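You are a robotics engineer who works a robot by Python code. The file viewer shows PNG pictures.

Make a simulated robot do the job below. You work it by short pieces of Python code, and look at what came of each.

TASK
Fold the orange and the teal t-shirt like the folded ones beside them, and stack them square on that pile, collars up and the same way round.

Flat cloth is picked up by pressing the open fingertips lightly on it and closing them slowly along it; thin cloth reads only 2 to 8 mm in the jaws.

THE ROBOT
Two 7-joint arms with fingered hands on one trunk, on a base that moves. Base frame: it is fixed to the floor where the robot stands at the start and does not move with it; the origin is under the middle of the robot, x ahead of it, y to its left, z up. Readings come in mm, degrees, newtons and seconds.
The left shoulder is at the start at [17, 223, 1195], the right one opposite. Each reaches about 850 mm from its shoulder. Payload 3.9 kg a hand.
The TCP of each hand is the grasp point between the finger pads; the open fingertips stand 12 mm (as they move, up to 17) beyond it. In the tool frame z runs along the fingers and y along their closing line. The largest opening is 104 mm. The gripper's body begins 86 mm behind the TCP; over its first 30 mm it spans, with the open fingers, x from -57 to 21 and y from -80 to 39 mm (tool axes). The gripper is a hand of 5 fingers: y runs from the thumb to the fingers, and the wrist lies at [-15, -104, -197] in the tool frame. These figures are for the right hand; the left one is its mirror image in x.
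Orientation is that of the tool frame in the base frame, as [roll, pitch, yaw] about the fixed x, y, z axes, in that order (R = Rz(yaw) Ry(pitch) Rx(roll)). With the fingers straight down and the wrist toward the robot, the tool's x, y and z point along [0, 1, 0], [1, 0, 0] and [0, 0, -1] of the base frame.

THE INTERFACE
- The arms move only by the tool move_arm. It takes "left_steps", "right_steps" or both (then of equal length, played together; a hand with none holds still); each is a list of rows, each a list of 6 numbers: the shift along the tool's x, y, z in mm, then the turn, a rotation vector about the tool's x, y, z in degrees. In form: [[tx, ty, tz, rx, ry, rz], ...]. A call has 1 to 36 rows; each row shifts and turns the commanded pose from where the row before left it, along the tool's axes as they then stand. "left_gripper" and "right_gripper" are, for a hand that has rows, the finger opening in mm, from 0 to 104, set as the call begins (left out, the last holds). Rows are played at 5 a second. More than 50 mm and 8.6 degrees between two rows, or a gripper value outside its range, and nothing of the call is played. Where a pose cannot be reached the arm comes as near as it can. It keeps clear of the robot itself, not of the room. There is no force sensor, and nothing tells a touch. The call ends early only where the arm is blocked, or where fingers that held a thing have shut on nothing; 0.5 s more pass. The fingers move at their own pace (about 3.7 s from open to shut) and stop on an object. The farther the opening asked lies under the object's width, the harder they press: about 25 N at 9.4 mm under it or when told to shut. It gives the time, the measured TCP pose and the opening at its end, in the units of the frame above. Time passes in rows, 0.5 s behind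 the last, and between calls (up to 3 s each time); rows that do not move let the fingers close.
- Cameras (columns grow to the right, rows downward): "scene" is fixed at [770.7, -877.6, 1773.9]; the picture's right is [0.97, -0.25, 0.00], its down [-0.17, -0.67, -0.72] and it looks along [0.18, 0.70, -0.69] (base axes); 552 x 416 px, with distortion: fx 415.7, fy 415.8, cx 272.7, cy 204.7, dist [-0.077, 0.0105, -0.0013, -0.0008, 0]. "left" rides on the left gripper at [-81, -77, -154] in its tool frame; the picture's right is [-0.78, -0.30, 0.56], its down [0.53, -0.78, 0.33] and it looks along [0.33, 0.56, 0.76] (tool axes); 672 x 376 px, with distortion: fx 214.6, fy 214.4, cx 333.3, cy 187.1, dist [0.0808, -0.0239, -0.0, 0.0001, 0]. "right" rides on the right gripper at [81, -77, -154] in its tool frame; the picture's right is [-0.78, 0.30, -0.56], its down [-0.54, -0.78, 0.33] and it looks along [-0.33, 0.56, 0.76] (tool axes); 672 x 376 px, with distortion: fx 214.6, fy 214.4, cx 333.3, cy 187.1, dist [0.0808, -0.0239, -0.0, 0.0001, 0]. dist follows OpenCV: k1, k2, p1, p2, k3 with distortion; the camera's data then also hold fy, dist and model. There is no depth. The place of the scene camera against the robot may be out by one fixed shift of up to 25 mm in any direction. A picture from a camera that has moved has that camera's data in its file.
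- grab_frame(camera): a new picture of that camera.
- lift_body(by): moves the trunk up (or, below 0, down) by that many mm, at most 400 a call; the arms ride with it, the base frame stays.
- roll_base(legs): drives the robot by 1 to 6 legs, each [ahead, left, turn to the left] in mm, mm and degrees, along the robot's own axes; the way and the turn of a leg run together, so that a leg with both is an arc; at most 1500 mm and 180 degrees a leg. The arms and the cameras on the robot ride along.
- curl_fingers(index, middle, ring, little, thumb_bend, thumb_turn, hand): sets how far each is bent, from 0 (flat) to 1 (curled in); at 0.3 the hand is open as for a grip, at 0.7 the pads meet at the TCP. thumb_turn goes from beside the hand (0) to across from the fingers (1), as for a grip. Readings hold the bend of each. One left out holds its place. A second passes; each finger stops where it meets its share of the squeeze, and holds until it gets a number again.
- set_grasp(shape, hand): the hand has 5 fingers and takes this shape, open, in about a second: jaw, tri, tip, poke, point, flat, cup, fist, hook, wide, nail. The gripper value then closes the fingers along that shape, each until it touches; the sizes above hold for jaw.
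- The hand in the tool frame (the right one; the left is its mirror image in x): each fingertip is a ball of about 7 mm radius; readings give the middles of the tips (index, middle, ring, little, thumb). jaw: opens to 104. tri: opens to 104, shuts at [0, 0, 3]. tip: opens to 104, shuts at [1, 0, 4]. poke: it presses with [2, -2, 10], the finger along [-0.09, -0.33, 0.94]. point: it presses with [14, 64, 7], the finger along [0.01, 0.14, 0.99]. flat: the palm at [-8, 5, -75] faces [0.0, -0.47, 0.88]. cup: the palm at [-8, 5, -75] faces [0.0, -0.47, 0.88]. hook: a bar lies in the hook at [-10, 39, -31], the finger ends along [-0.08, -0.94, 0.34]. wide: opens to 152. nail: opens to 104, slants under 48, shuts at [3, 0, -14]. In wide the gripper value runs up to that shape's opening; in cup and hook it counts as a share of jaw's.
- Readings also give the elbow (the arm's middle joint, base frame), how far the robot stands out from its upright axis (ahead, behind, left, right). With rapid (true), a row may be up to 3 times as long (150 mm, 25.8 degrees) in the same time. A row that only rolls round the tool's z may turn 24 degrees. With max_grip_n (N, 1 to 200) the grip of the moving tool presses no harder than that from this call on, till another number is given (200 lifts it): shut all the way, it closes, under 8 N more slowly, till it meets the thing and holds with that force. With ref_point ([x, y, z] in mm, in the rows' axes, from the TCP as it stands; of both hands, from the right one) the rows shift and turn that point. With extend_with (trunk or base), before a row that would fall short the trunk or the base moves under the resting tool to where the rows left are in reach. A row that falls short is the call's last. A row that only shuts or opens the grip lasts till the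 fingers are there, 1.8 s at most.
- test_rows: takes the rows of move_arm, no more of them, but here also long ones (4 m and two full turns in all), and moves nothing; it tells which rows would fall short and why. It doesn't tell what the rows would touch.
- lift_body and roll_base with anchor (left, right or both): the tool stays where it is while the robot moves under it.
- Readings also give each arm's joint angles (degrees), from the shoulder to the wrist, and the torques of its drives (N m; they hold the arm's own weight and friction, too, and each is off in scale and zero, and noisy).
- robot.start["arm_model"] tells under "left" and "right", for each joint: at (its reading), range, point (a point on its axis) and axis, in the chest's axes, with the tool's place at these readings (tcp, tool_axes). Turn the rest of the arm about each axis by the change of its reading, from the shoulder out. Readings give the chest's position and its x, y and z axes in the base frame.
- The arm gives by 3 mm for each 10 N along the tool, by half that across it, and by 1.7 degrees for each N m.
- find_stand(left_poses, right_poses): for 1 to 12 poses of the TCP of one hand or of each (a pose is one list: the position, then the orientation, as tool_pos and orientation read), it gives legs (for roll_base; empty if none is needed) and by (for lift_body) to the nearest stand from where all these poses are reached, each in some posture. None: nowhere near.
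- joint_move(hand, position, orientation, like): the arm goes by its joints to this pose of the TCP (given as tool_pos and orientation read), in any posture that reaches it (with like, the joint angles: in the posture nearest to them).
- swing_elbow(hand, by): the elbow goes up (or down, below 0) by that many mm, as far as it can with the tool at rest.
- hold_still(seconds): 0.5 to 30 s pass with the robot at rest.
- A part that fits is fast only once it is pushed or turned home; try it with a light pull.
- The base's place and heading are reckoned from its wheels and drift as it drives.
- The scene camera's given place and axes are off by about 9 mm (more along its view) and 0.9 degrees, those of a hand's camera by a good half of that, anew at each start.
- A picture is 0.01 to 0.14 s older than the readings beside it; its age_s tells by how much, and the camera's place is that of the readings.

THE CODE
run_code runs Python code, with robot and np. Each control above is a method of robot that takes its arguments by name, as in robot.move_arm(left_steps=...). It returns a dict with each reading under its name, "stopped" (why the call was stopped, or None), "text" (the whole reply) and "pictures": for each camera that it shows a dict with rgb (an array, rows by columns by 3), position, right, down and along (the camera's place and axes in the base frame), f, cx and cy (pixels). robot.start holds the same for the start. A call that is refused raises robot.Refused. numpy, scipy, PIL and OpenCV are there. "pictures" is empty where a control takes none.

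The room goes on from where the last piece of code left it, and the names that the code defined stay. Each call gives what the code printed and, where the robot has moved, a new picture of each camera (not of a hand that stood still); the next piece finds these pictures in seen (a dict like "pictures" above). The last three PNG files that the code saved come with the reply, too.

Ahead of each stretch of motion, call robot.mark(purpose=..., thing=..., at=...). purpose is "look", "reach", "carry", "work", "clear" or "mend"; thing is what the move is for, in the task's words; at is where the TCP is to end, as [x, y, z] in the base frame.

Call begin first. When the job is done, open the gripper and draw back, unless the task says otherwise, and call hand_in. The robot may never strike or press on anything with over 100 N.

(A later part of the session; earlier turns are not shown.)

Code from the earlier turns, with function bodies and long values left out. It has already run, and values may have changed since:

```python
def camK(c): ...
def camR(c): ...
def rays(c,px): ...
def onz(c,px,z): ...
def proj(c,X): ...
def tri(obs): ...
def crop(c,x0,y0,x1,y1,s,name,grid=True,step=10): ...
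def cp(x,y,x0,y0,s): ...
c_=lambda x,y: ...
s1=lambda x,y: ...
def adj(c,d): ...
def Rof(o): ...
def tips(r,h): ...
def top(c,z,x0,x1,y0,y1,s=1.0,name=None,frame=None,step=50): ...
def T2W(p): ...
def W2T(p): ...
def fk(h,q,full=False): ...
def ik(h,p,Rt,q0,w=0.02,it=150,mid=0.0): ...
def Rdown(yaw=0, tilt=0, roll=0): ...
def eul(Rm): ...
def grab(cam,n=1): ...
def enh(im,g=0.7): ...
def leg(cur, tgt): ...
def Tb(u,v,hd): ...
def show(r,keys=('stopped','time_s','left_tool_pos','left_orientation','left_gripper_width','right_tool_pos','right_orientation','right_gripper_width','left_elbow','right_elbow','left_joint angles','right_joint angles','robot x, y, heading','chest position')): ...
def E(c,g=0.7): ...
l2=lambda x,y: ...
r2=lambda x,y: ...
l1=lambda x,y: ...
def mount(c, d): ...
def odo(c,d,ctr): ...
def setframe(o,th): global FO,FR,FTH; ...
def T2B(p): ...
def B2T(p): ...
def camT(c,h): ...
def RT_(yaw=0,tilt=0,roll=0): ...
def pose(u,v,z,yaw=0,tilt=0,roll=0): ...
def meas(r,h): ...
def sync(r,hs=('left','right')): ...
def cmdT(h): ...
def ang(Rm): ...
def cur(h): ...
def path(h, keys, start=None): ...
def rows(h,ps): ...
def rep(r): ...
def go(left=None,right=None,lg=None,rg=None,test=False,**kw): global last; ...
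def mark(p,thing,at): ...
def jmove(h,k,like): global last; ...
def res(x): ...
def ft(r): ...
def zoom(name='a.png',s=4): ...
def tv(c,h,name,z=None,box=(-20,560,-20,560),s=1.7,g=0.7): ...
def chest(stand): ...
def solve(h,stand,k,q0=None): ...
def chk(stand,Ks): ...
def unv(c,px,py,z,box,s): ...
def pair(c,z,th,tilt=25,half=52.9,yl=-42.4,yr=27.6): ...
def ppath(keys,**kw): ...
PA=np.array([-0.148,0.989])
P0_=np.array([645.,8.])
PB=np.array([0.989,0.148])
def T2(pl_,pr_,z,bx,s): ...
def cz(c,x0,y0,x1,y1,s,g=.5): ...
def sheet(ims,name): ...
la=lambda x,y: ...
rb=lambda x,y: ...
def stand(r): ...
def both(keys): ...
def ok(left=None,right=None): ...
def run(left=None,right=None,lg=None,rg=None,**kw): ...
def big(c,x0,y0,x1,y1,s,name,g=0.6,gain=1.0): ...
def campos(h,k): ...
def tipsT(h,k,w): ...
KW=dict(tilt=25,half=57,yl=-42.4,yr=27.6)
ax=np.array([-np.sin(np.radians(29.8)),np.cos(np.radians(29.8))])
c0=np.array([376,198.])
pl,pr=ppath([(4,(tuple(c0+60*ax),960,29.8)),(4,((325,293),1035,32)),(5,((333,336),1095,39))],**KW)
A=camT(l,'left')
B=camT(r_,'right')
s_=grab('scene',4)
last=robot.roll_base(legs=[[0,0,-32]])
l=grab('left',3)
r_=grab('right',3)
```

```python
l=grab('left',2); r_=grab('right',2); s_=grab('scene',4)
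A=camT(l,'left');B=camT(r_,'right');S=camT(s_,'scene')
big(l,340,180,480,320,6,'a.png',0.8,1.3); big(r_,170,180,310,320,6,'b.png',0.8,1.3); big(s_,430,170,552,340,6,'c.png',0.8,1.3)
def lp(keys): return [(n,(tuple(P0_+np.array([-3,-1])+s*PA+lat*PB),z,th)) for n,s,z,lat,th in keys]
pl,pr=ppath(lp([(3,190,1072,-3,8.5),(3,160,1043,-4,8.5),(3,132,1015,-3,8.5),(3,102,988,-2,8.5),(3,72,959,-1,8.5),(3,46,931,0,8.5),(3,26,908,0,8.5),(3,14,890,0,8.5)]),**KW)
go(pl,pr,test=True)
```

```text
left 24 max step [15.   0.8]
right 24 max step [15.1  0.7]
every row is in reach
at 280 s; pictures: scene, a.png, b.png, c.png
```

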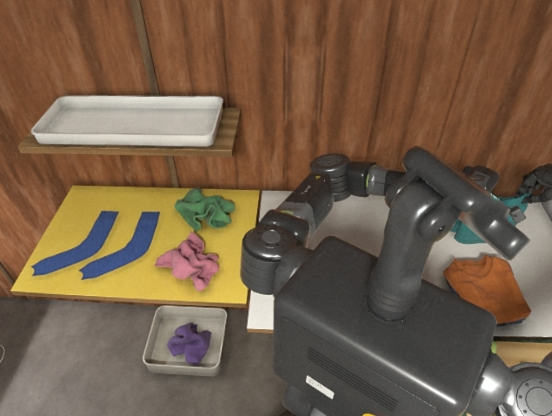

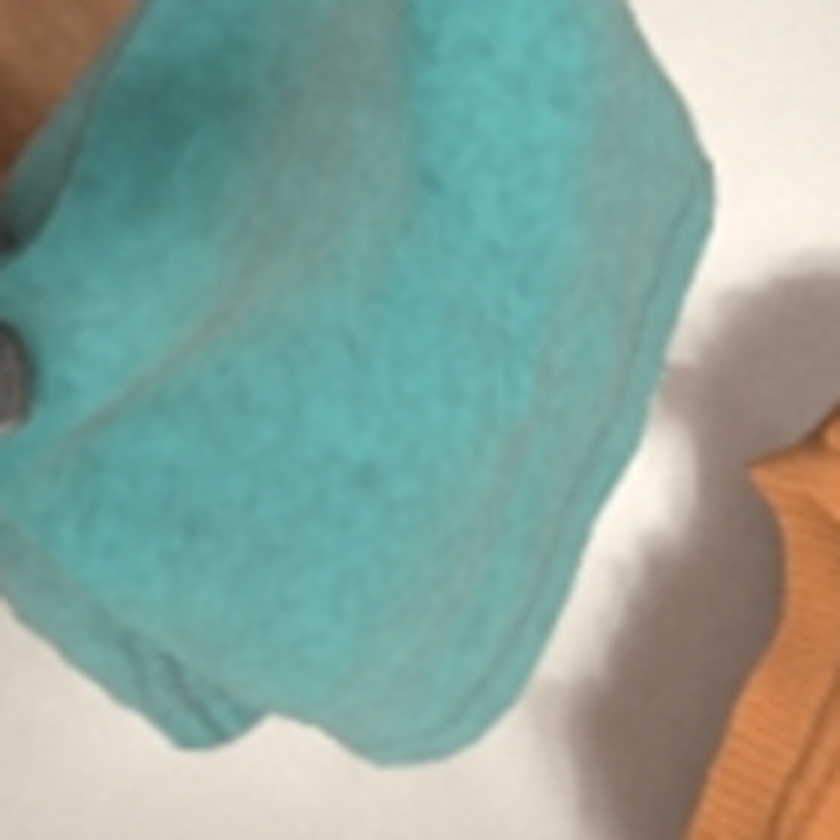

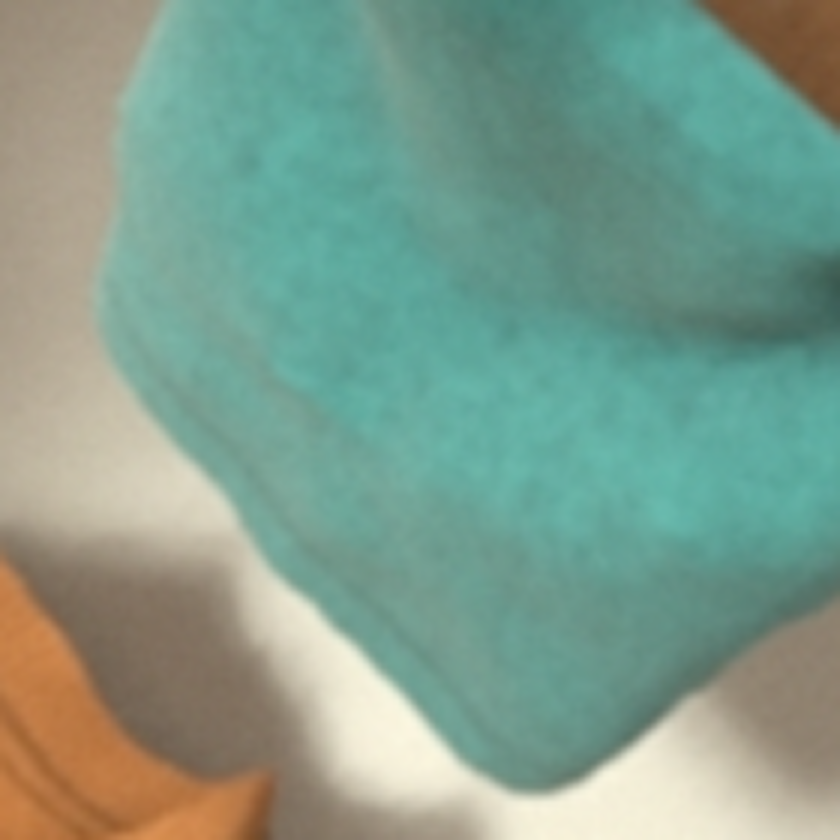

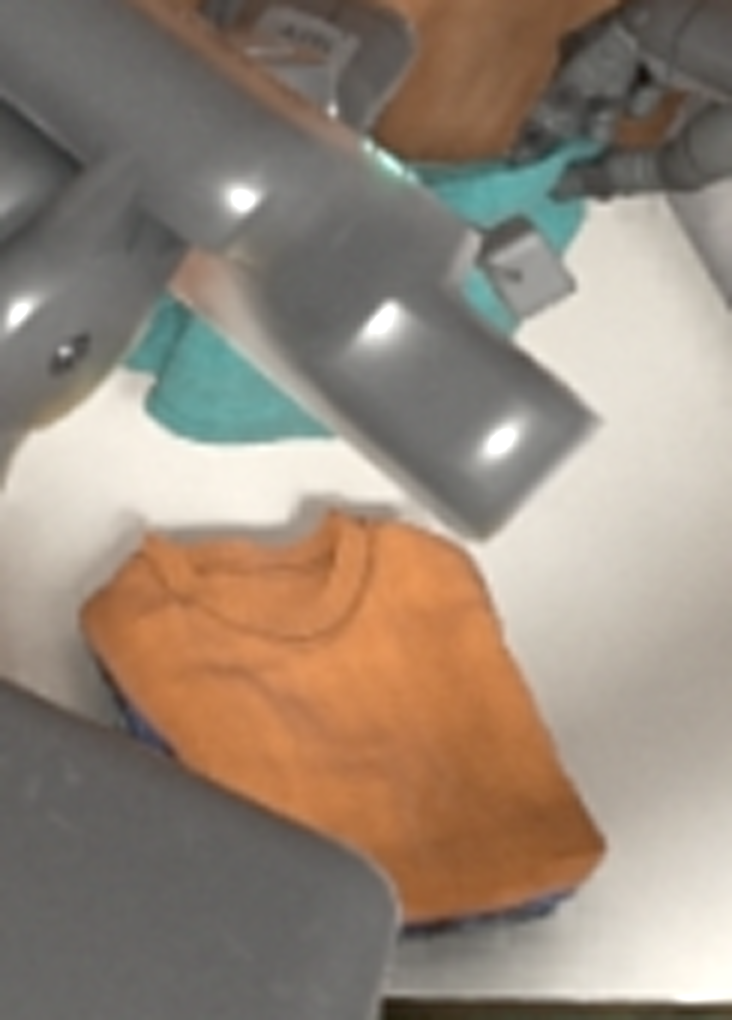

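```python
tv(l,'left','a.png',z=925,box=(500,740,120,320),s=3.5); tv(r_,'right','b.png',z=925,box=(500,740,120,320),s=3.5)
def rel(p): 
    d=np.array(p[:2])-(P0_+np.array([-3,-1])); return round(d@PA,1),round(d@PB,1)
p=tri([(A,(340+190/6,180+748/6)),(S,(430+128/6,170+368/6))]); print('left shoulder',p,rel(p[0]))
p=tri([(A,(340+385/6,180+765/6)),(S,(430+150/6,170+412/6))]); print('left hem',p,rel(p[0]))
print(rel((cur('left')+cur('right'))/2))
```

```text
left shoulder (array([530.36, 207.13, 973.68]), [6.6, 6.6]) (np.float64(214.4), np.float64(-80.8))
left hem (array([548.49, 200.7 , 943.77]), [0.8, 0.8]) (np.float64(205.4), np.float64(-63.8))
(np.float64(198.3), np.float64(3.5))
at 280 s; pictures: a.png, b.png
```

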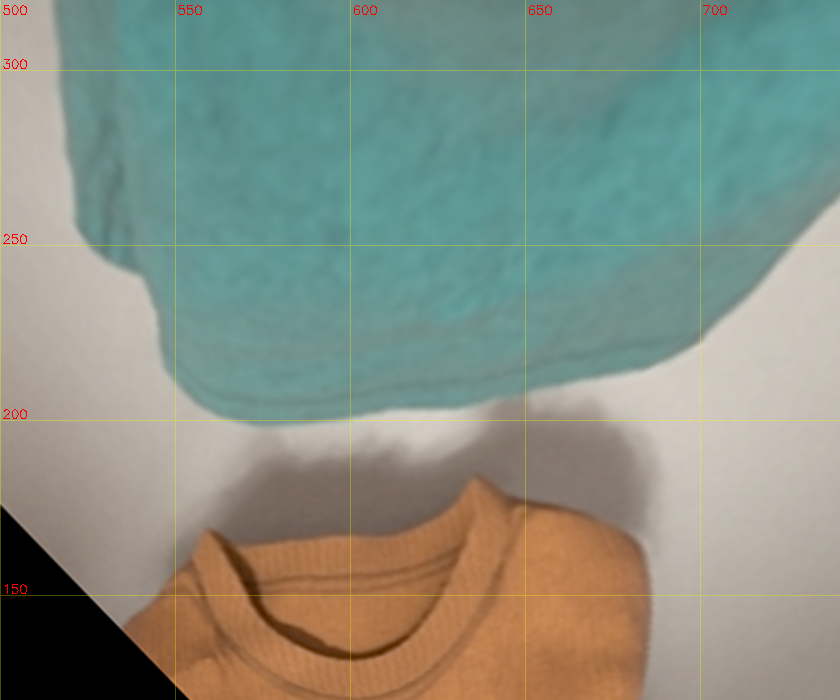

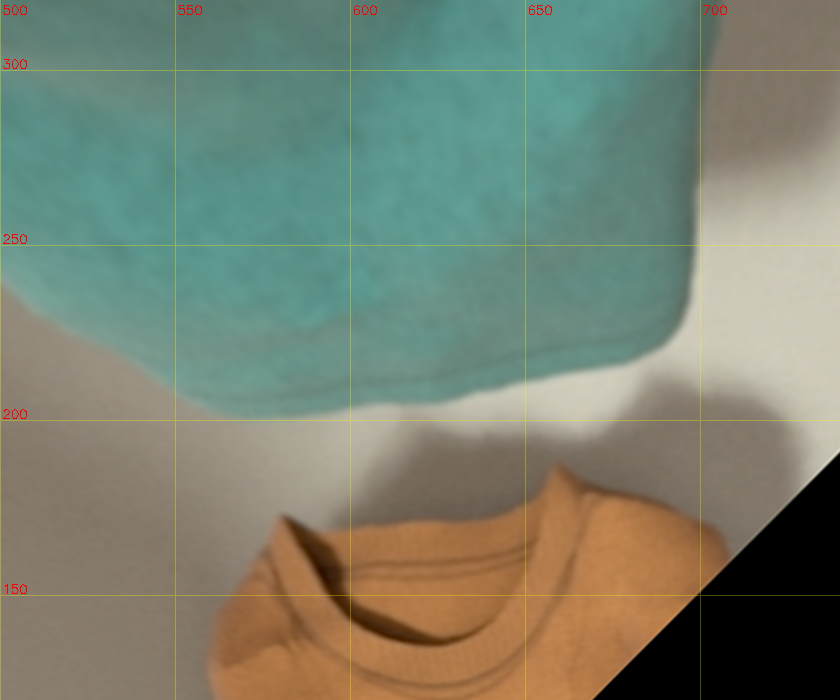

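```python
mark('carry','teal t-shirt',list(P0_+48*PA)+[931])
pl,pr=ppath(lp([(3,192,1072,0,8.5),(3,166,1043,-1,8.5),(3,137,1015,-1,8.5),(3,106,988,-1,8.5),(3,75,959,0,8.5),(3,48,931,0,8.5)]),**KW)
r=run(pl,pr,0,0)
l=grab('left',3); r_=grab('right',3); s_=grab('scene',4)
big(s_,430,220,552,340,7,'c.png',0.8,1.3)
l,r_=zoom()
```

```text
t 285.1 stopped None
left [578.1  45.7 932. ] [-33.6  24.9   0.2] err [-0.5 -0.3  1. ] w 0.0 elb [ 260.  128. 1045.] [64.5, -5.3, -92.7, 103.7, 1.3, -107.8, 92.5]
right [690.8  63.4 930.4] [36.1 25.  -0.3] err [-0.5  0.5 -0.6] w 0.0 elb [ 767. -338. 1206.] [99.9, 62.3, -124.9, 92.9, -7.4, 34.8, 80.8]
["left joints allow a turn about the tool's z of: [100.0, -10.0]", "right joints allow a turn about the tool's z of: [230.0, -360.0]"]
at 285 s; pictures: scene, right, left, c.png, a.png
```

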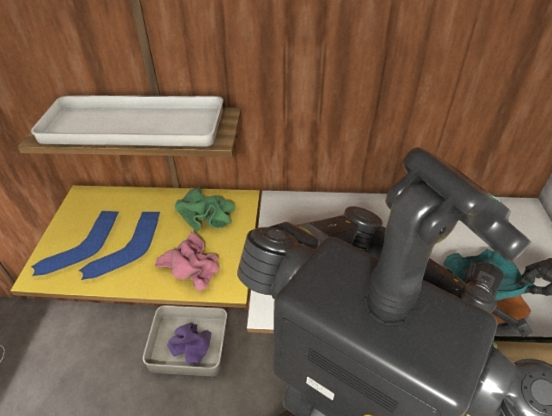

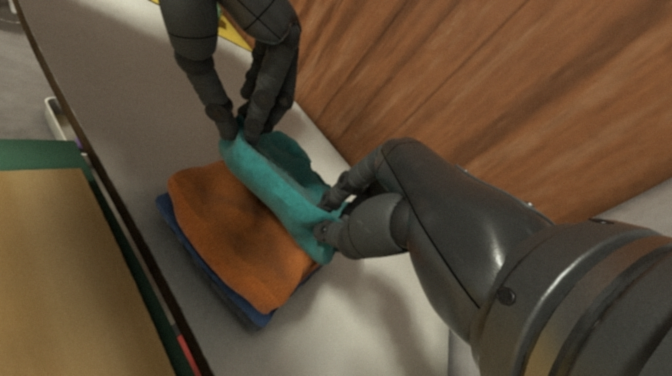

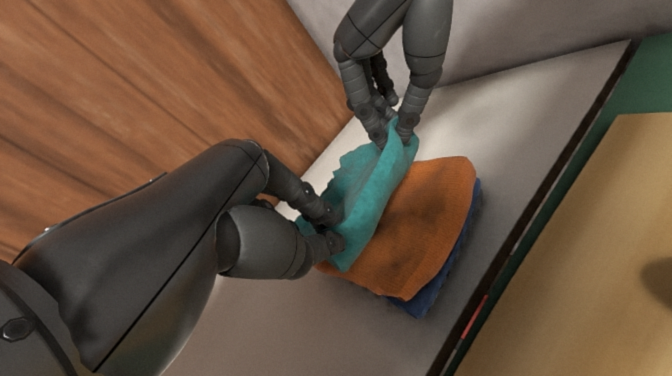

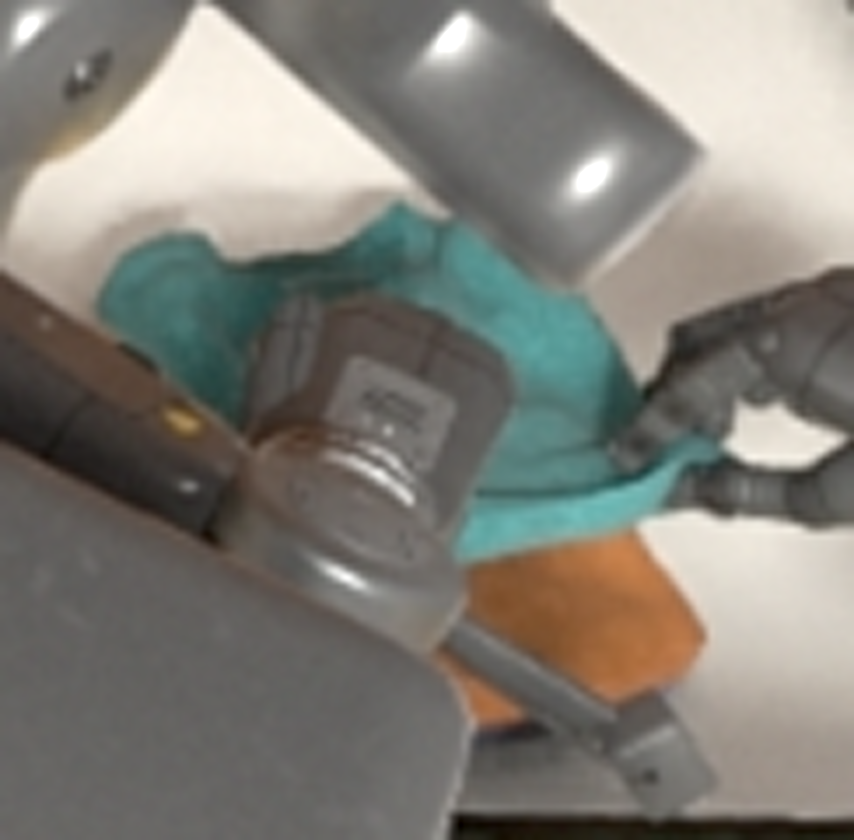

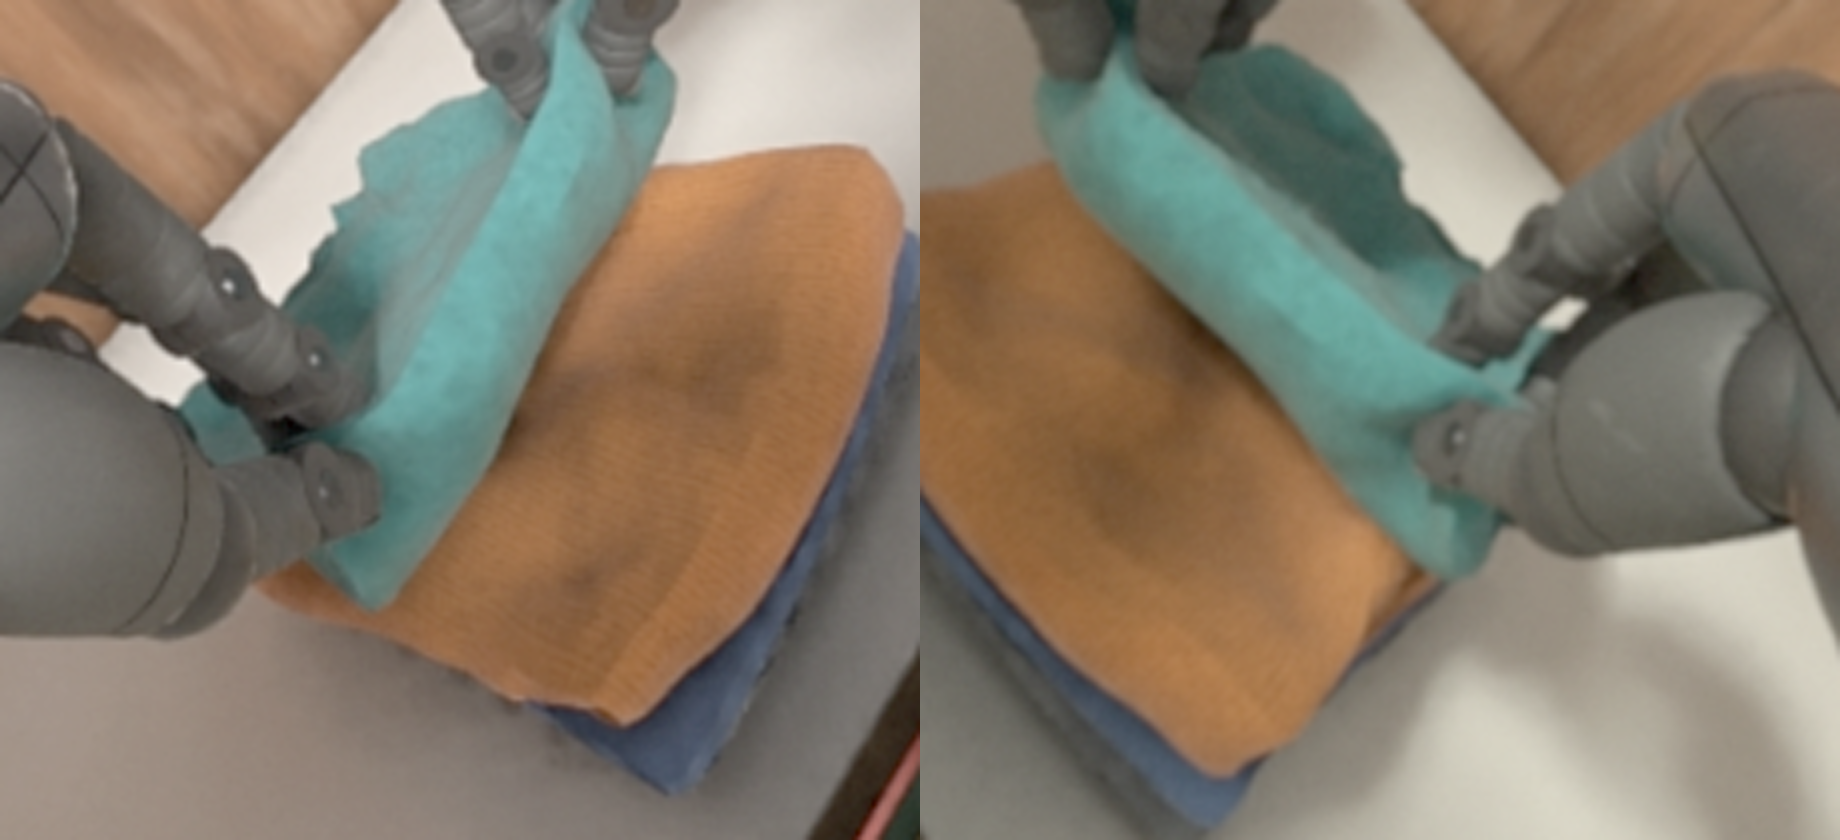

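```python
tv(l,'left','a.png',z=852,box=(530,760,-30,130),s=4); tv(r_,'right','b.png',z=852,box=(530,760,-30,130),s=4)
A=camT(l,'left');B=camT(r_,'right')
for n,a,b in [('orange L',(406,301),(168,183)),('orange R',(473,165),(268,313)),('blue L',(417,318),(156,199)),('blue R',(479,180),(262,327))]:
    p=tri([(A,a),(B,b)]); print(n,p,rel(p[0]))
```

```text
orange L (array([574.81,   7.52, 857.18]), [1.8, 1.8]) (np.float64(10.5), np.float64(-66.4))
orange R (array([716.15,  23.96, 858.33]), [0.5, 0.5]) (np.float64(5.8), np.float64(75.8))
blue L (array([569.79,   8.58, 828.33]), [0.6, 0.6]) (np.float64(12.3), np.float64(-71.2))
blue R (array([723.08,  32.93, 825.56]), [0.3, 0.3]) (np.float64(13.6), np.float64(84.0))
at 285 s; pictures: a.png, b.png
```

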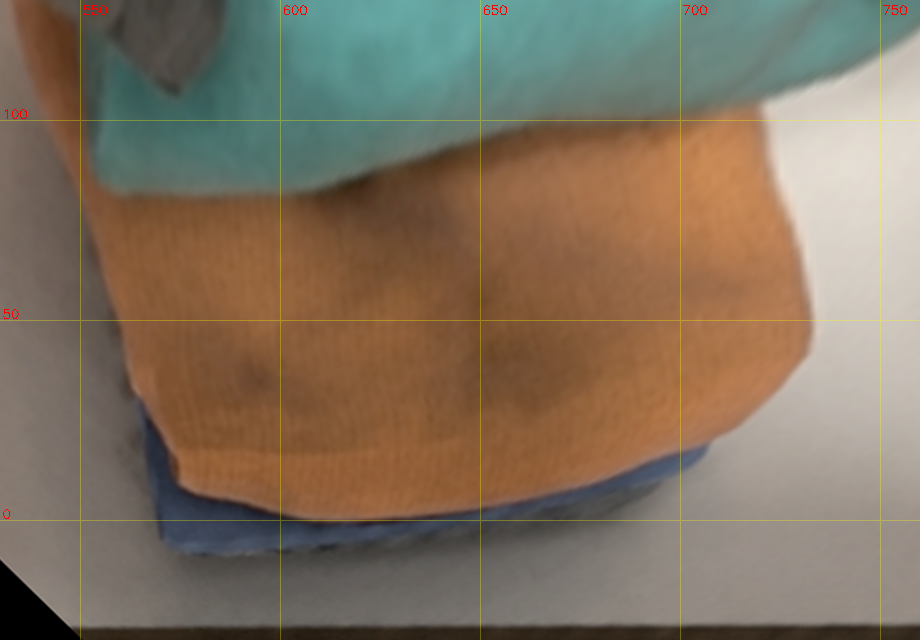

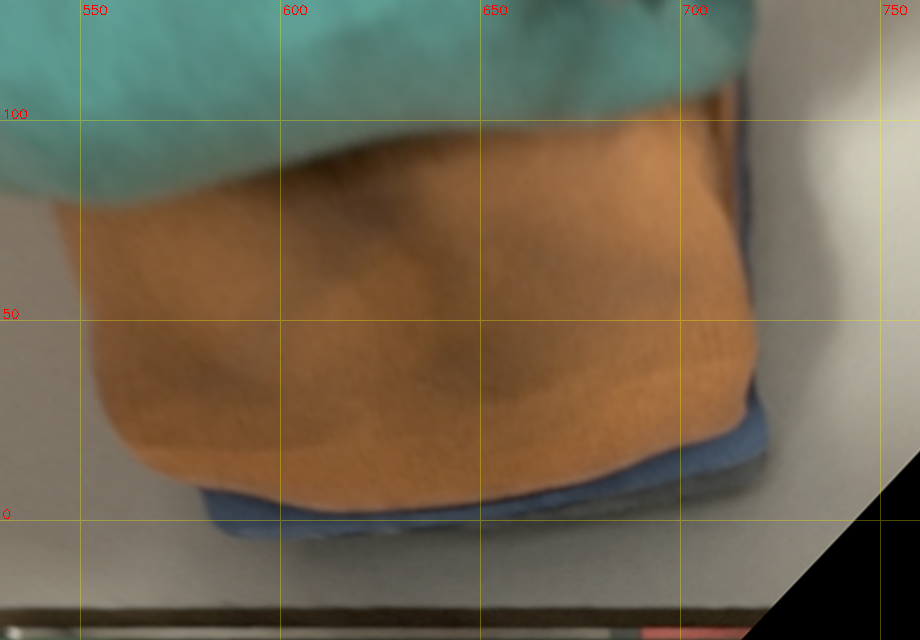

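```python
mark('carry','teal t-shirt',list(P0_+16*PA)+[887])
pl,pr=ppath(lp([(3,28,907,3,9),(3,16,887,4.5,9)]),**KW)
r=run(pl,pr,0,0)
l,r_=zoom('b.png')
mark('clear','teal t-shirt',list(P0_+8*PA)+[960])
pl,pr=ppath(lp([(5,14,888,4.5,9),(2,9,896,4.5,9),(4,12,960,4.5,9)]),**KW)
r=run(pl,pr,36,36)
l,r_=zoom()
s_=grab('scene',4); big(s_,430,220,552,340,7,'c.png',0.8,1.3)
```

```text
t 286.8 stopped None
left [587.9  13.1 888.5] [-33.4  25.1  -0.1] err [ 0.1 -1.5  1.5] w 0.0 elb [255.  80. 989.] [51.9, -9.2, -91.8, 97.2, -11.9, -105.4, 88.1]
right [699.3  32.2 887.3] [36.6 25.1 -0.4] err [-1.1 -0.2  0.3] w 0.0 elb [ 767. -354. 1185.] [92.3, 65.1, -123.0, 91.2, -5.2, 36.9, 72.2]
["left joints allow a turn about the tool's z of: [200.0, -20.0]", "right joints allow a turn about the tool's z of: [200.0, -360.0]"]
t 292.6 stopped None
left [588.4   9.8 960.7] [-33.5  25.   -0.1] err [-0.  -0.9  0.7] w 38.0 elb [ 276.   85. 1016.] [56.8, -11.9, -85.4, 102.6, -8.2, -112.6, 81.8]
right [700.   28.5 959.6] [36.6 25.  -0.3] err [-1.   0.1 -0.4] w 35.8 elb [ 763. -381. 1210.] [103.4, 69.8, -123.1, 97.1, -16.2, 39.1, 88.3]
["left joints allow a turn about the tool's z of: [200.0, 0.0]", "right joints allow a turn about the tool's z of: [30.0, -310.0]"]
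at 293 s; pictures: scene, right, left, b.png, a.png, c.png
```

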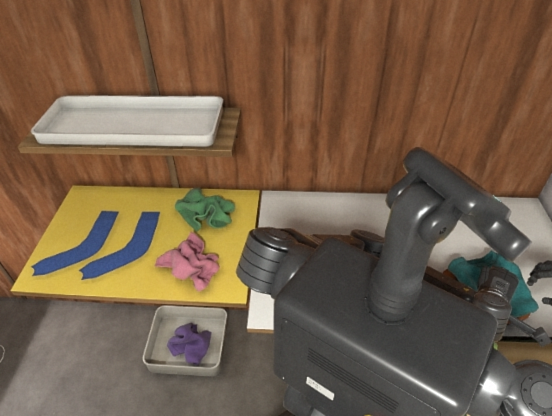

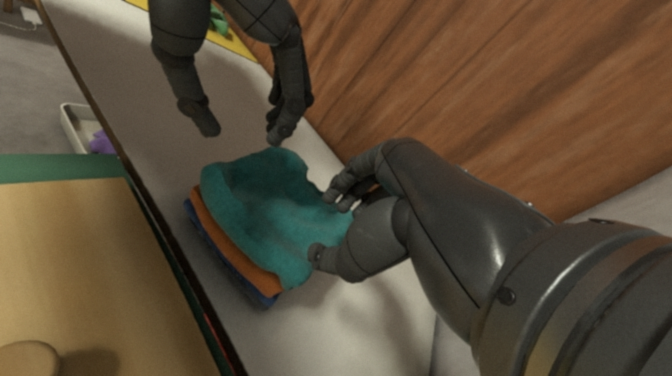

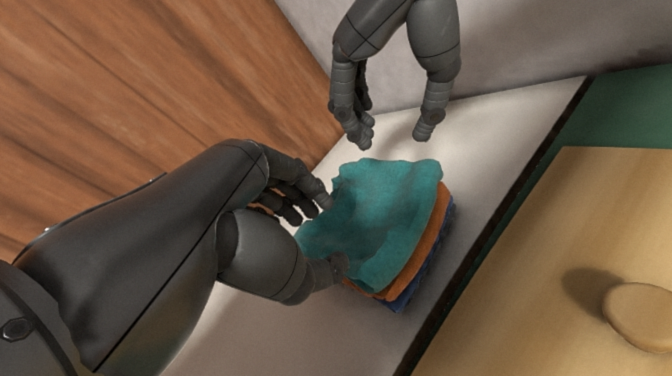

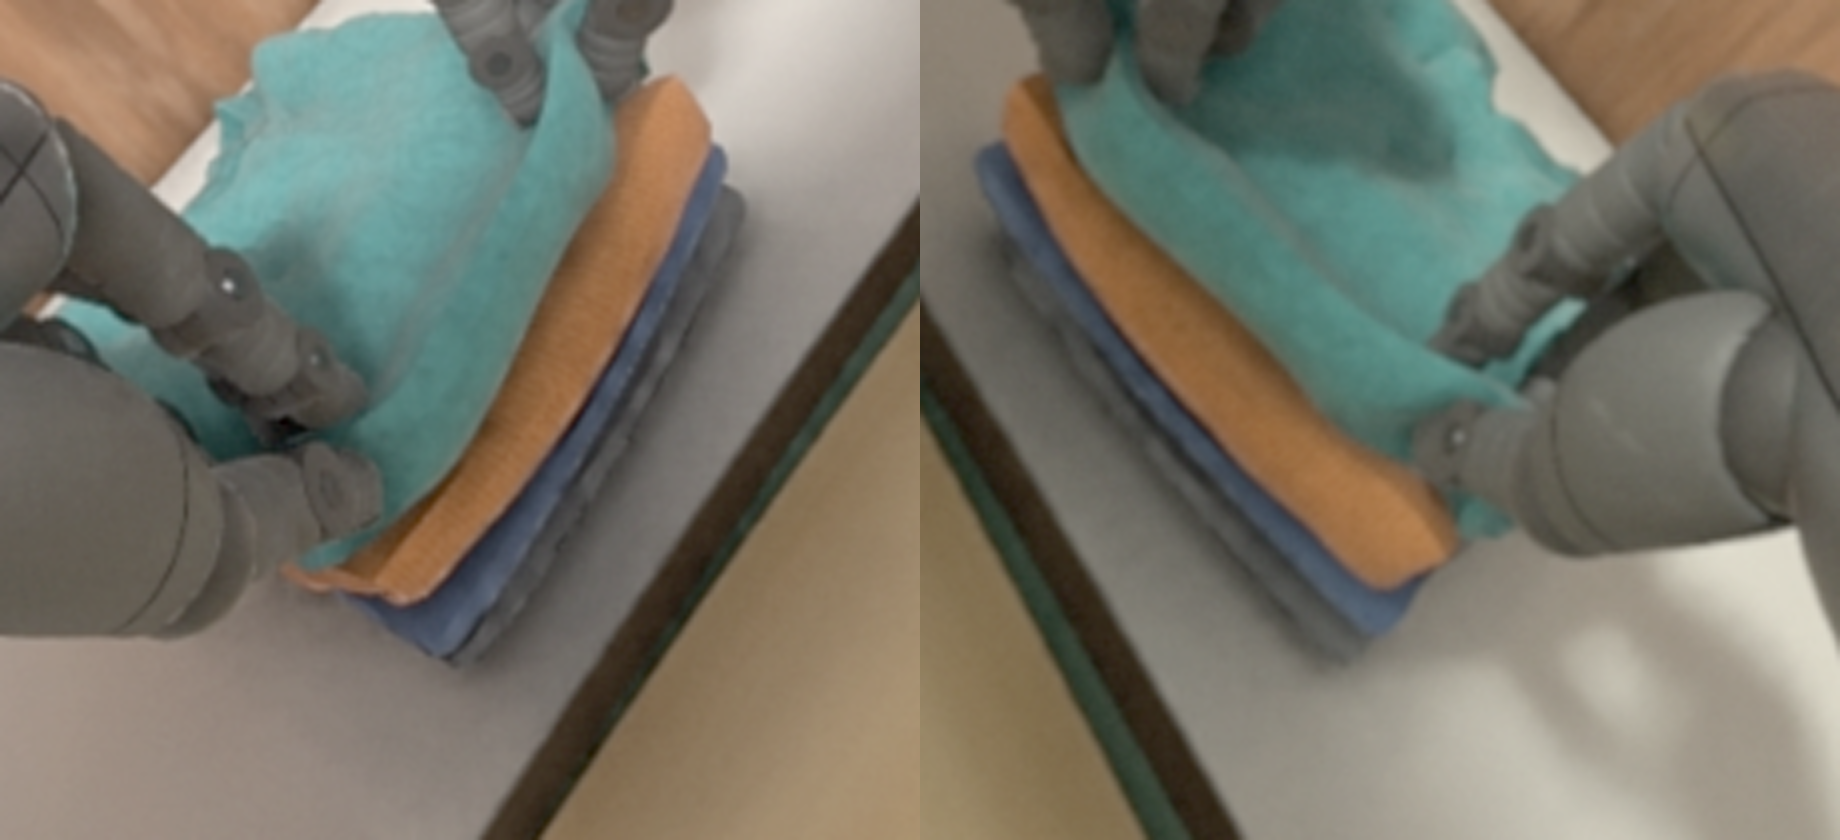

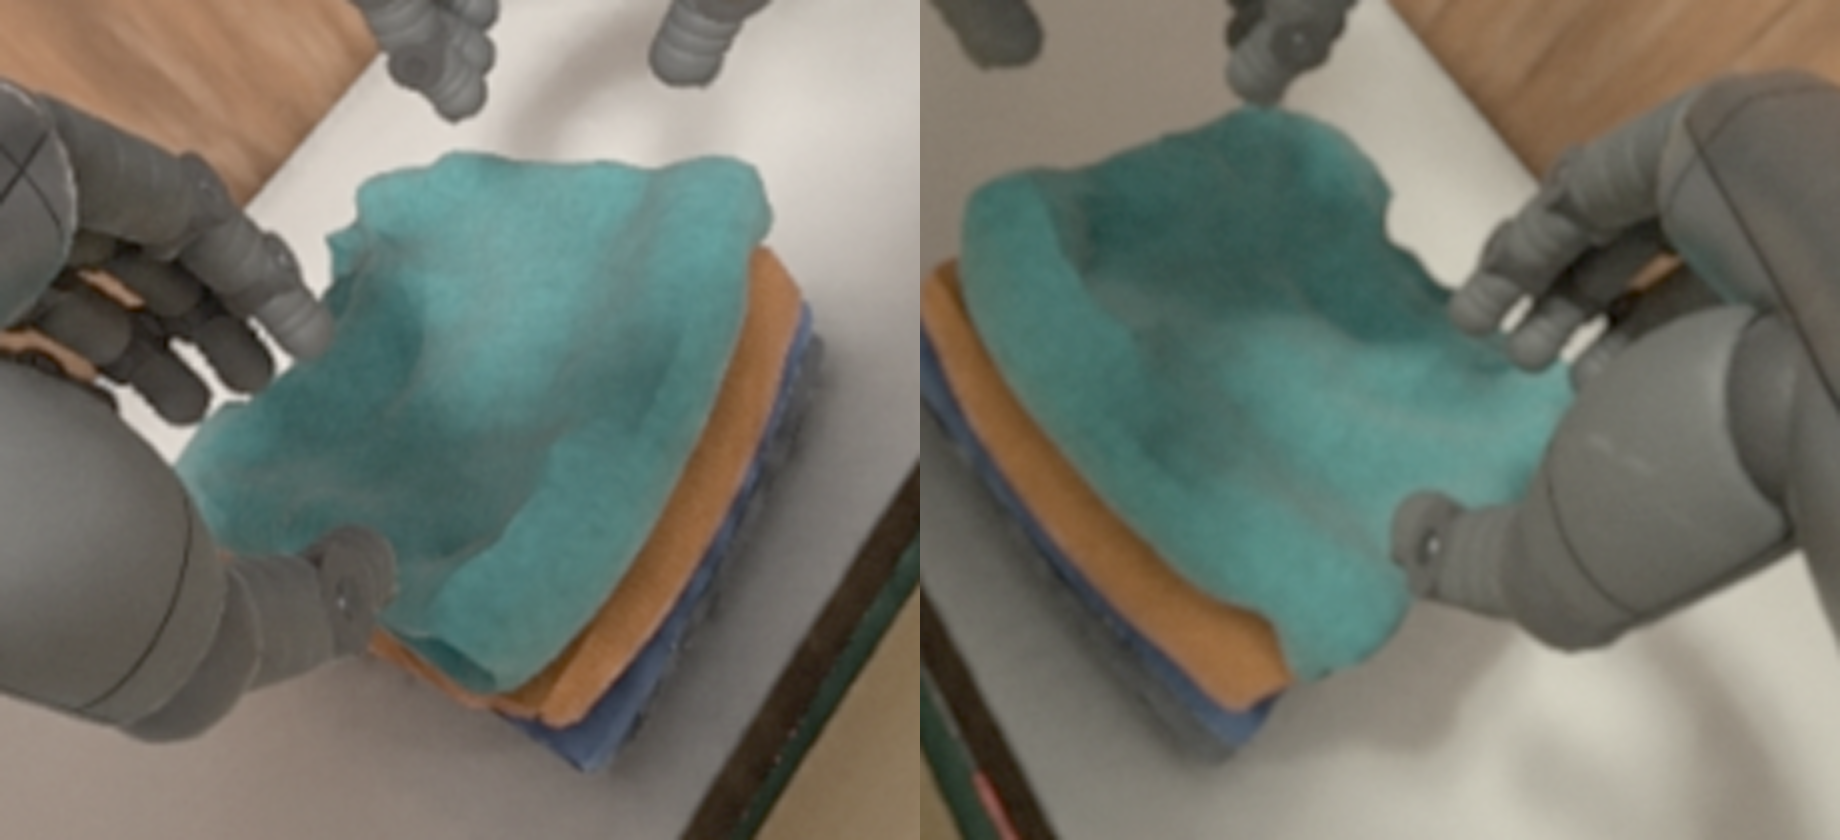

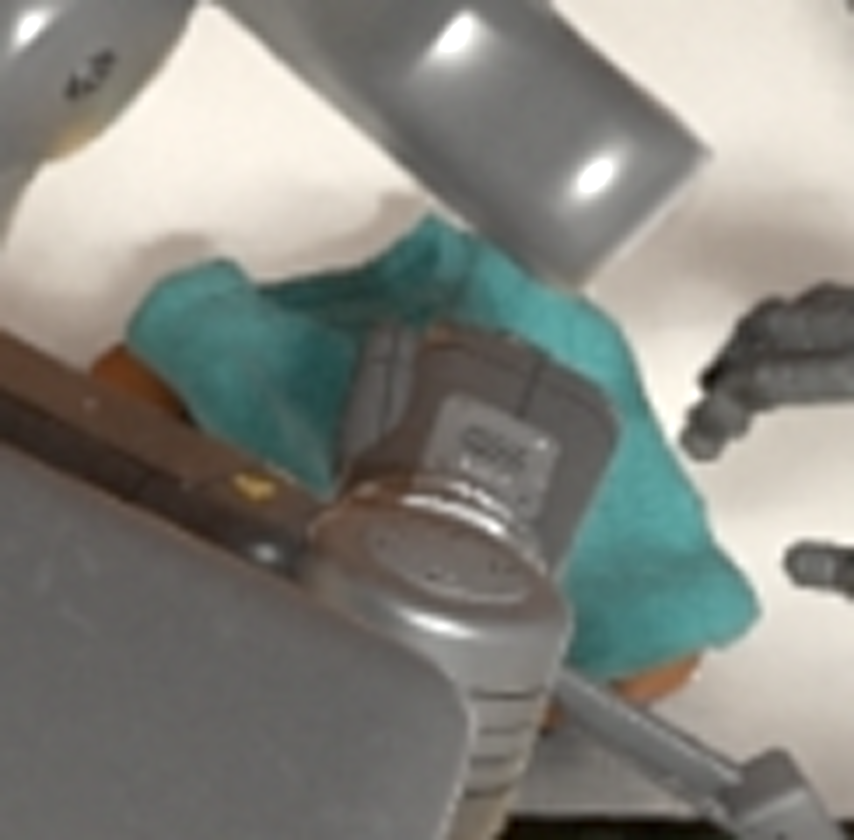

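```python
l=grab('left',3); r_=grab('right',3)
tv(l,'left','a.png',z=885,box=(480,780,-30,270),s=3); tv(r_,'right','b.png',z=885,box=(480,780,-30,270),s=3)
A=camT(l,'left');B=camT(r_,'right')
for n,a,b in [('teal L',(374,293),(201,170)),('teal R',(442,170),(295,290)),('neck R',(332,180),(None,None))][:2]:
    p=tri([(A,a),(B,b)]); print(n,p,rel(p[0]))
```

```text
teal L (array([572.3 ,   3.41, 885.04]), [4.3, 4.3]) (np.float64(6.8), np.float64(-69.5))
teal R (array([726.57,  28.98, 875.96]), [2.3, 2.3]) (np.float64(9.2), np.float64(86.9))
at 293 s; pictures: a.png, b.png
```

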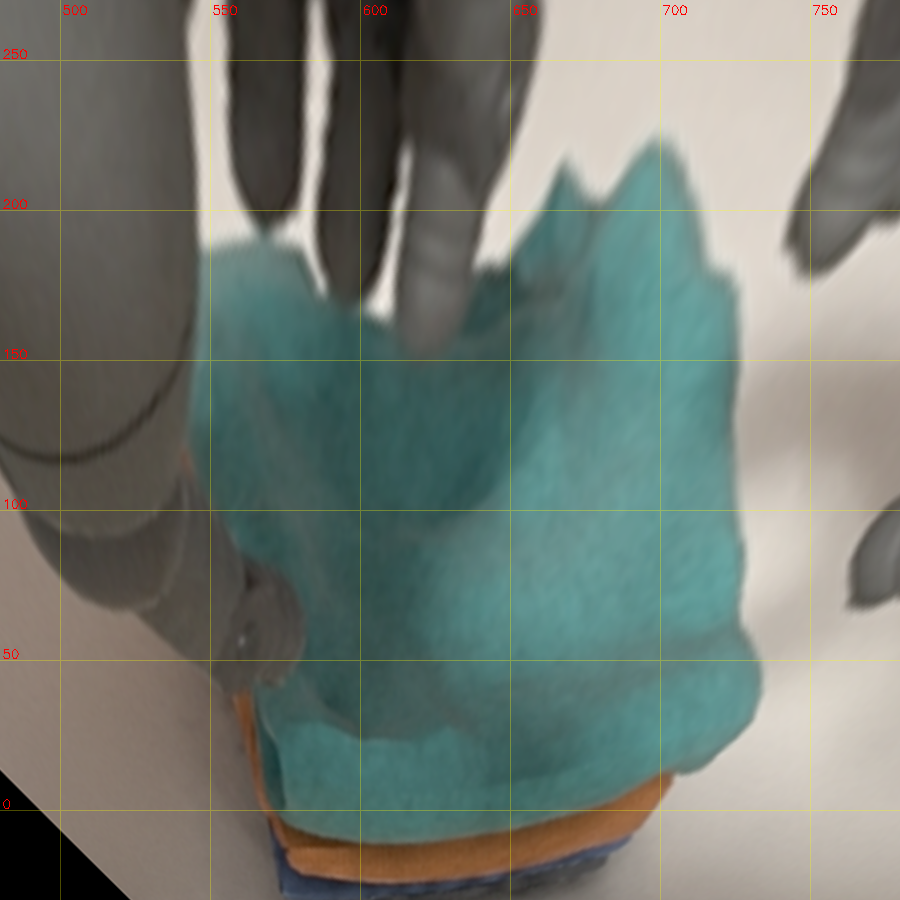

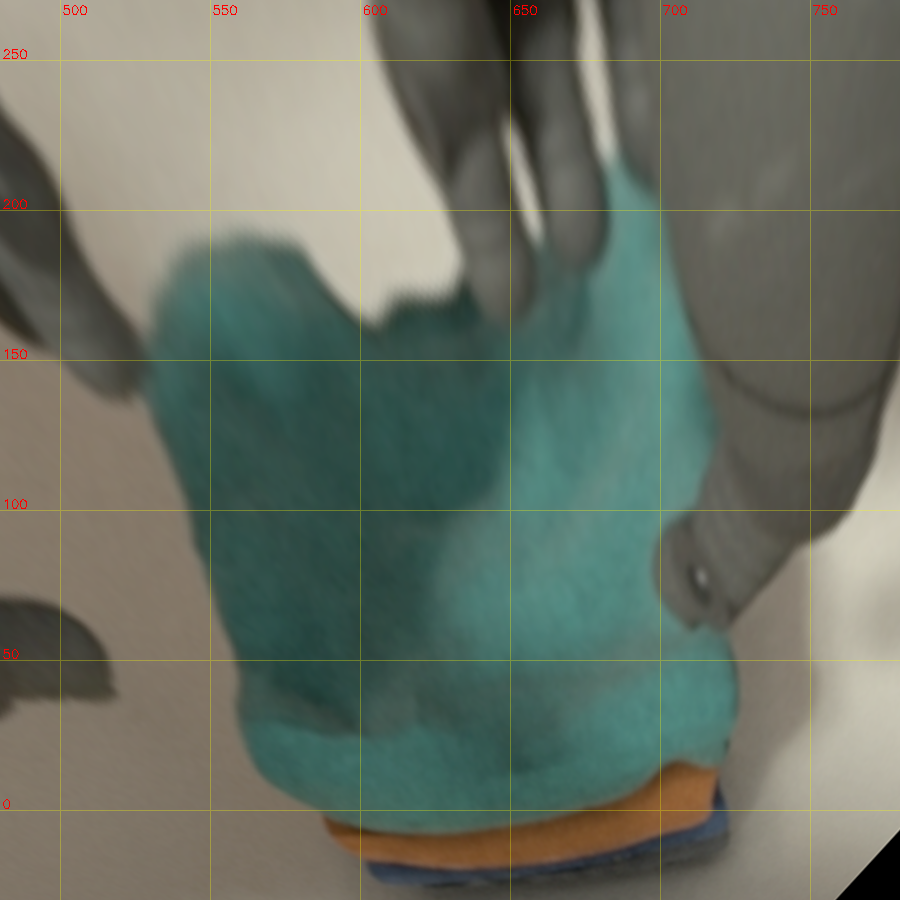

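```python
mark('clear','teal t-shirt',[750,270,1020])
pl,pr=both([(5,[530,100,1010,-42,12,0],[735,130,1010,37,10,0]),(6,[480,230,1020,-50,-5,0],[750,270,1020,38,-10,0])])
r=run(pl,pr,60,60)
l=grab('left',4); r_=grab('right',4); s_=grab('scene',4)
tv(l,'left','a.png',z=890,box=(480,780,-30,270),s=3); tv(r_,'right','b.png',z=890,box=(480,780,-30,270),s=3)
big(s_,430,220,552,340,7,'c.png',0.8,1.3)
```

```text
right hand would fall short: row 10, 11 (row 10: the arm is stretched; short by 5.0 mm and 1.0 degrees; no clear posture reaches the last pose from here; it does with the base 100.0 mm ahead and 0.0 to the left; it does with the tool turned by [27.0, -13.0, 4.0] degrees about the base axes; with extend_with the robot looks for a place from which the rows are in reach)
left fingertips at the last pose, as now bent (base frame): [[1416.0, -267.0, 1014.0], [1410.0, -251.0, 1014.0], [1404.0, -235.0, 1017.0], [1402.0, -220.0, 1030.0], [1366.0, -278.0, 1019.0]]
right fingertips at the last pose, as now bent (base frame): [[1644.0, -303.0, 1012.0], [1661.0, -297.0, 1012.0], [1676.0, -291.0, 1016.0], [1688.0, -282.0, 1027.0], [1666.0, -348.0, 1022.0]]
Traceback (most recent call last):
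  File "code114", line 3, in <module>
    r=run(pl,pr,60,60)
  File "code62", line 12, in run
    assert ok(left,right),'not played'
           ~~^^^^^^^^^^^^
AssertionError: not played
at 293 s; pictures: scene
```

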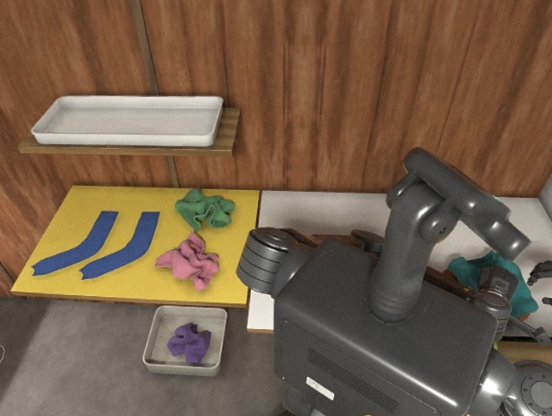

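```python
mark('clear','teal t-shirt',[745,225,1020])
pl,pr=both([(5,[530,100,1010,-42,12,0],[732,115,1010,36,10,0]),(6,[480,230,1020,-50,-5,0],[745,225,1020,33,-6,0])])
r=run(pl,pr,60,60)
l=grab('left',4); r_=grab('right',4); s_=grab('scene',4)
tv(l,'left','a.png',z=890,box=(480,780,-30,270),s=3); tv(r_,'right','b.png',z=890,box=(480,780,-30,270),s=3)
big(s_,430,220,552,340,7,'c.png',0.8,1.3)
```

```text
t 295.8 stopped None
left [ 479.3  230.2 1020.3] [-50.1  -4.9  -0.4] err [-0.7  0.2  0.3] w 57.9 elb [ 121.  224. 1116.] [75.2, 24.2, -62.4, 100.1, 53.2, -91.0, 47.0]
right [ 743.6  226.6 1019.3] [33.  -5.8 -0.1] err [-1.4  1.6 -0.7] w 60.2 elb [ 682. -116. 1256.] [105.2, 19.1, -125.1, 37.9, -30.8, 65.0, 119.4]
["left joints allow a turn about the tool's z of: [130.0, -130.0]", "right joints allow a turn about the tool's z of: [30.0, -10.0]"]
at 296 s; pictures: scene, right, left, a.png, b.png, c.png
```

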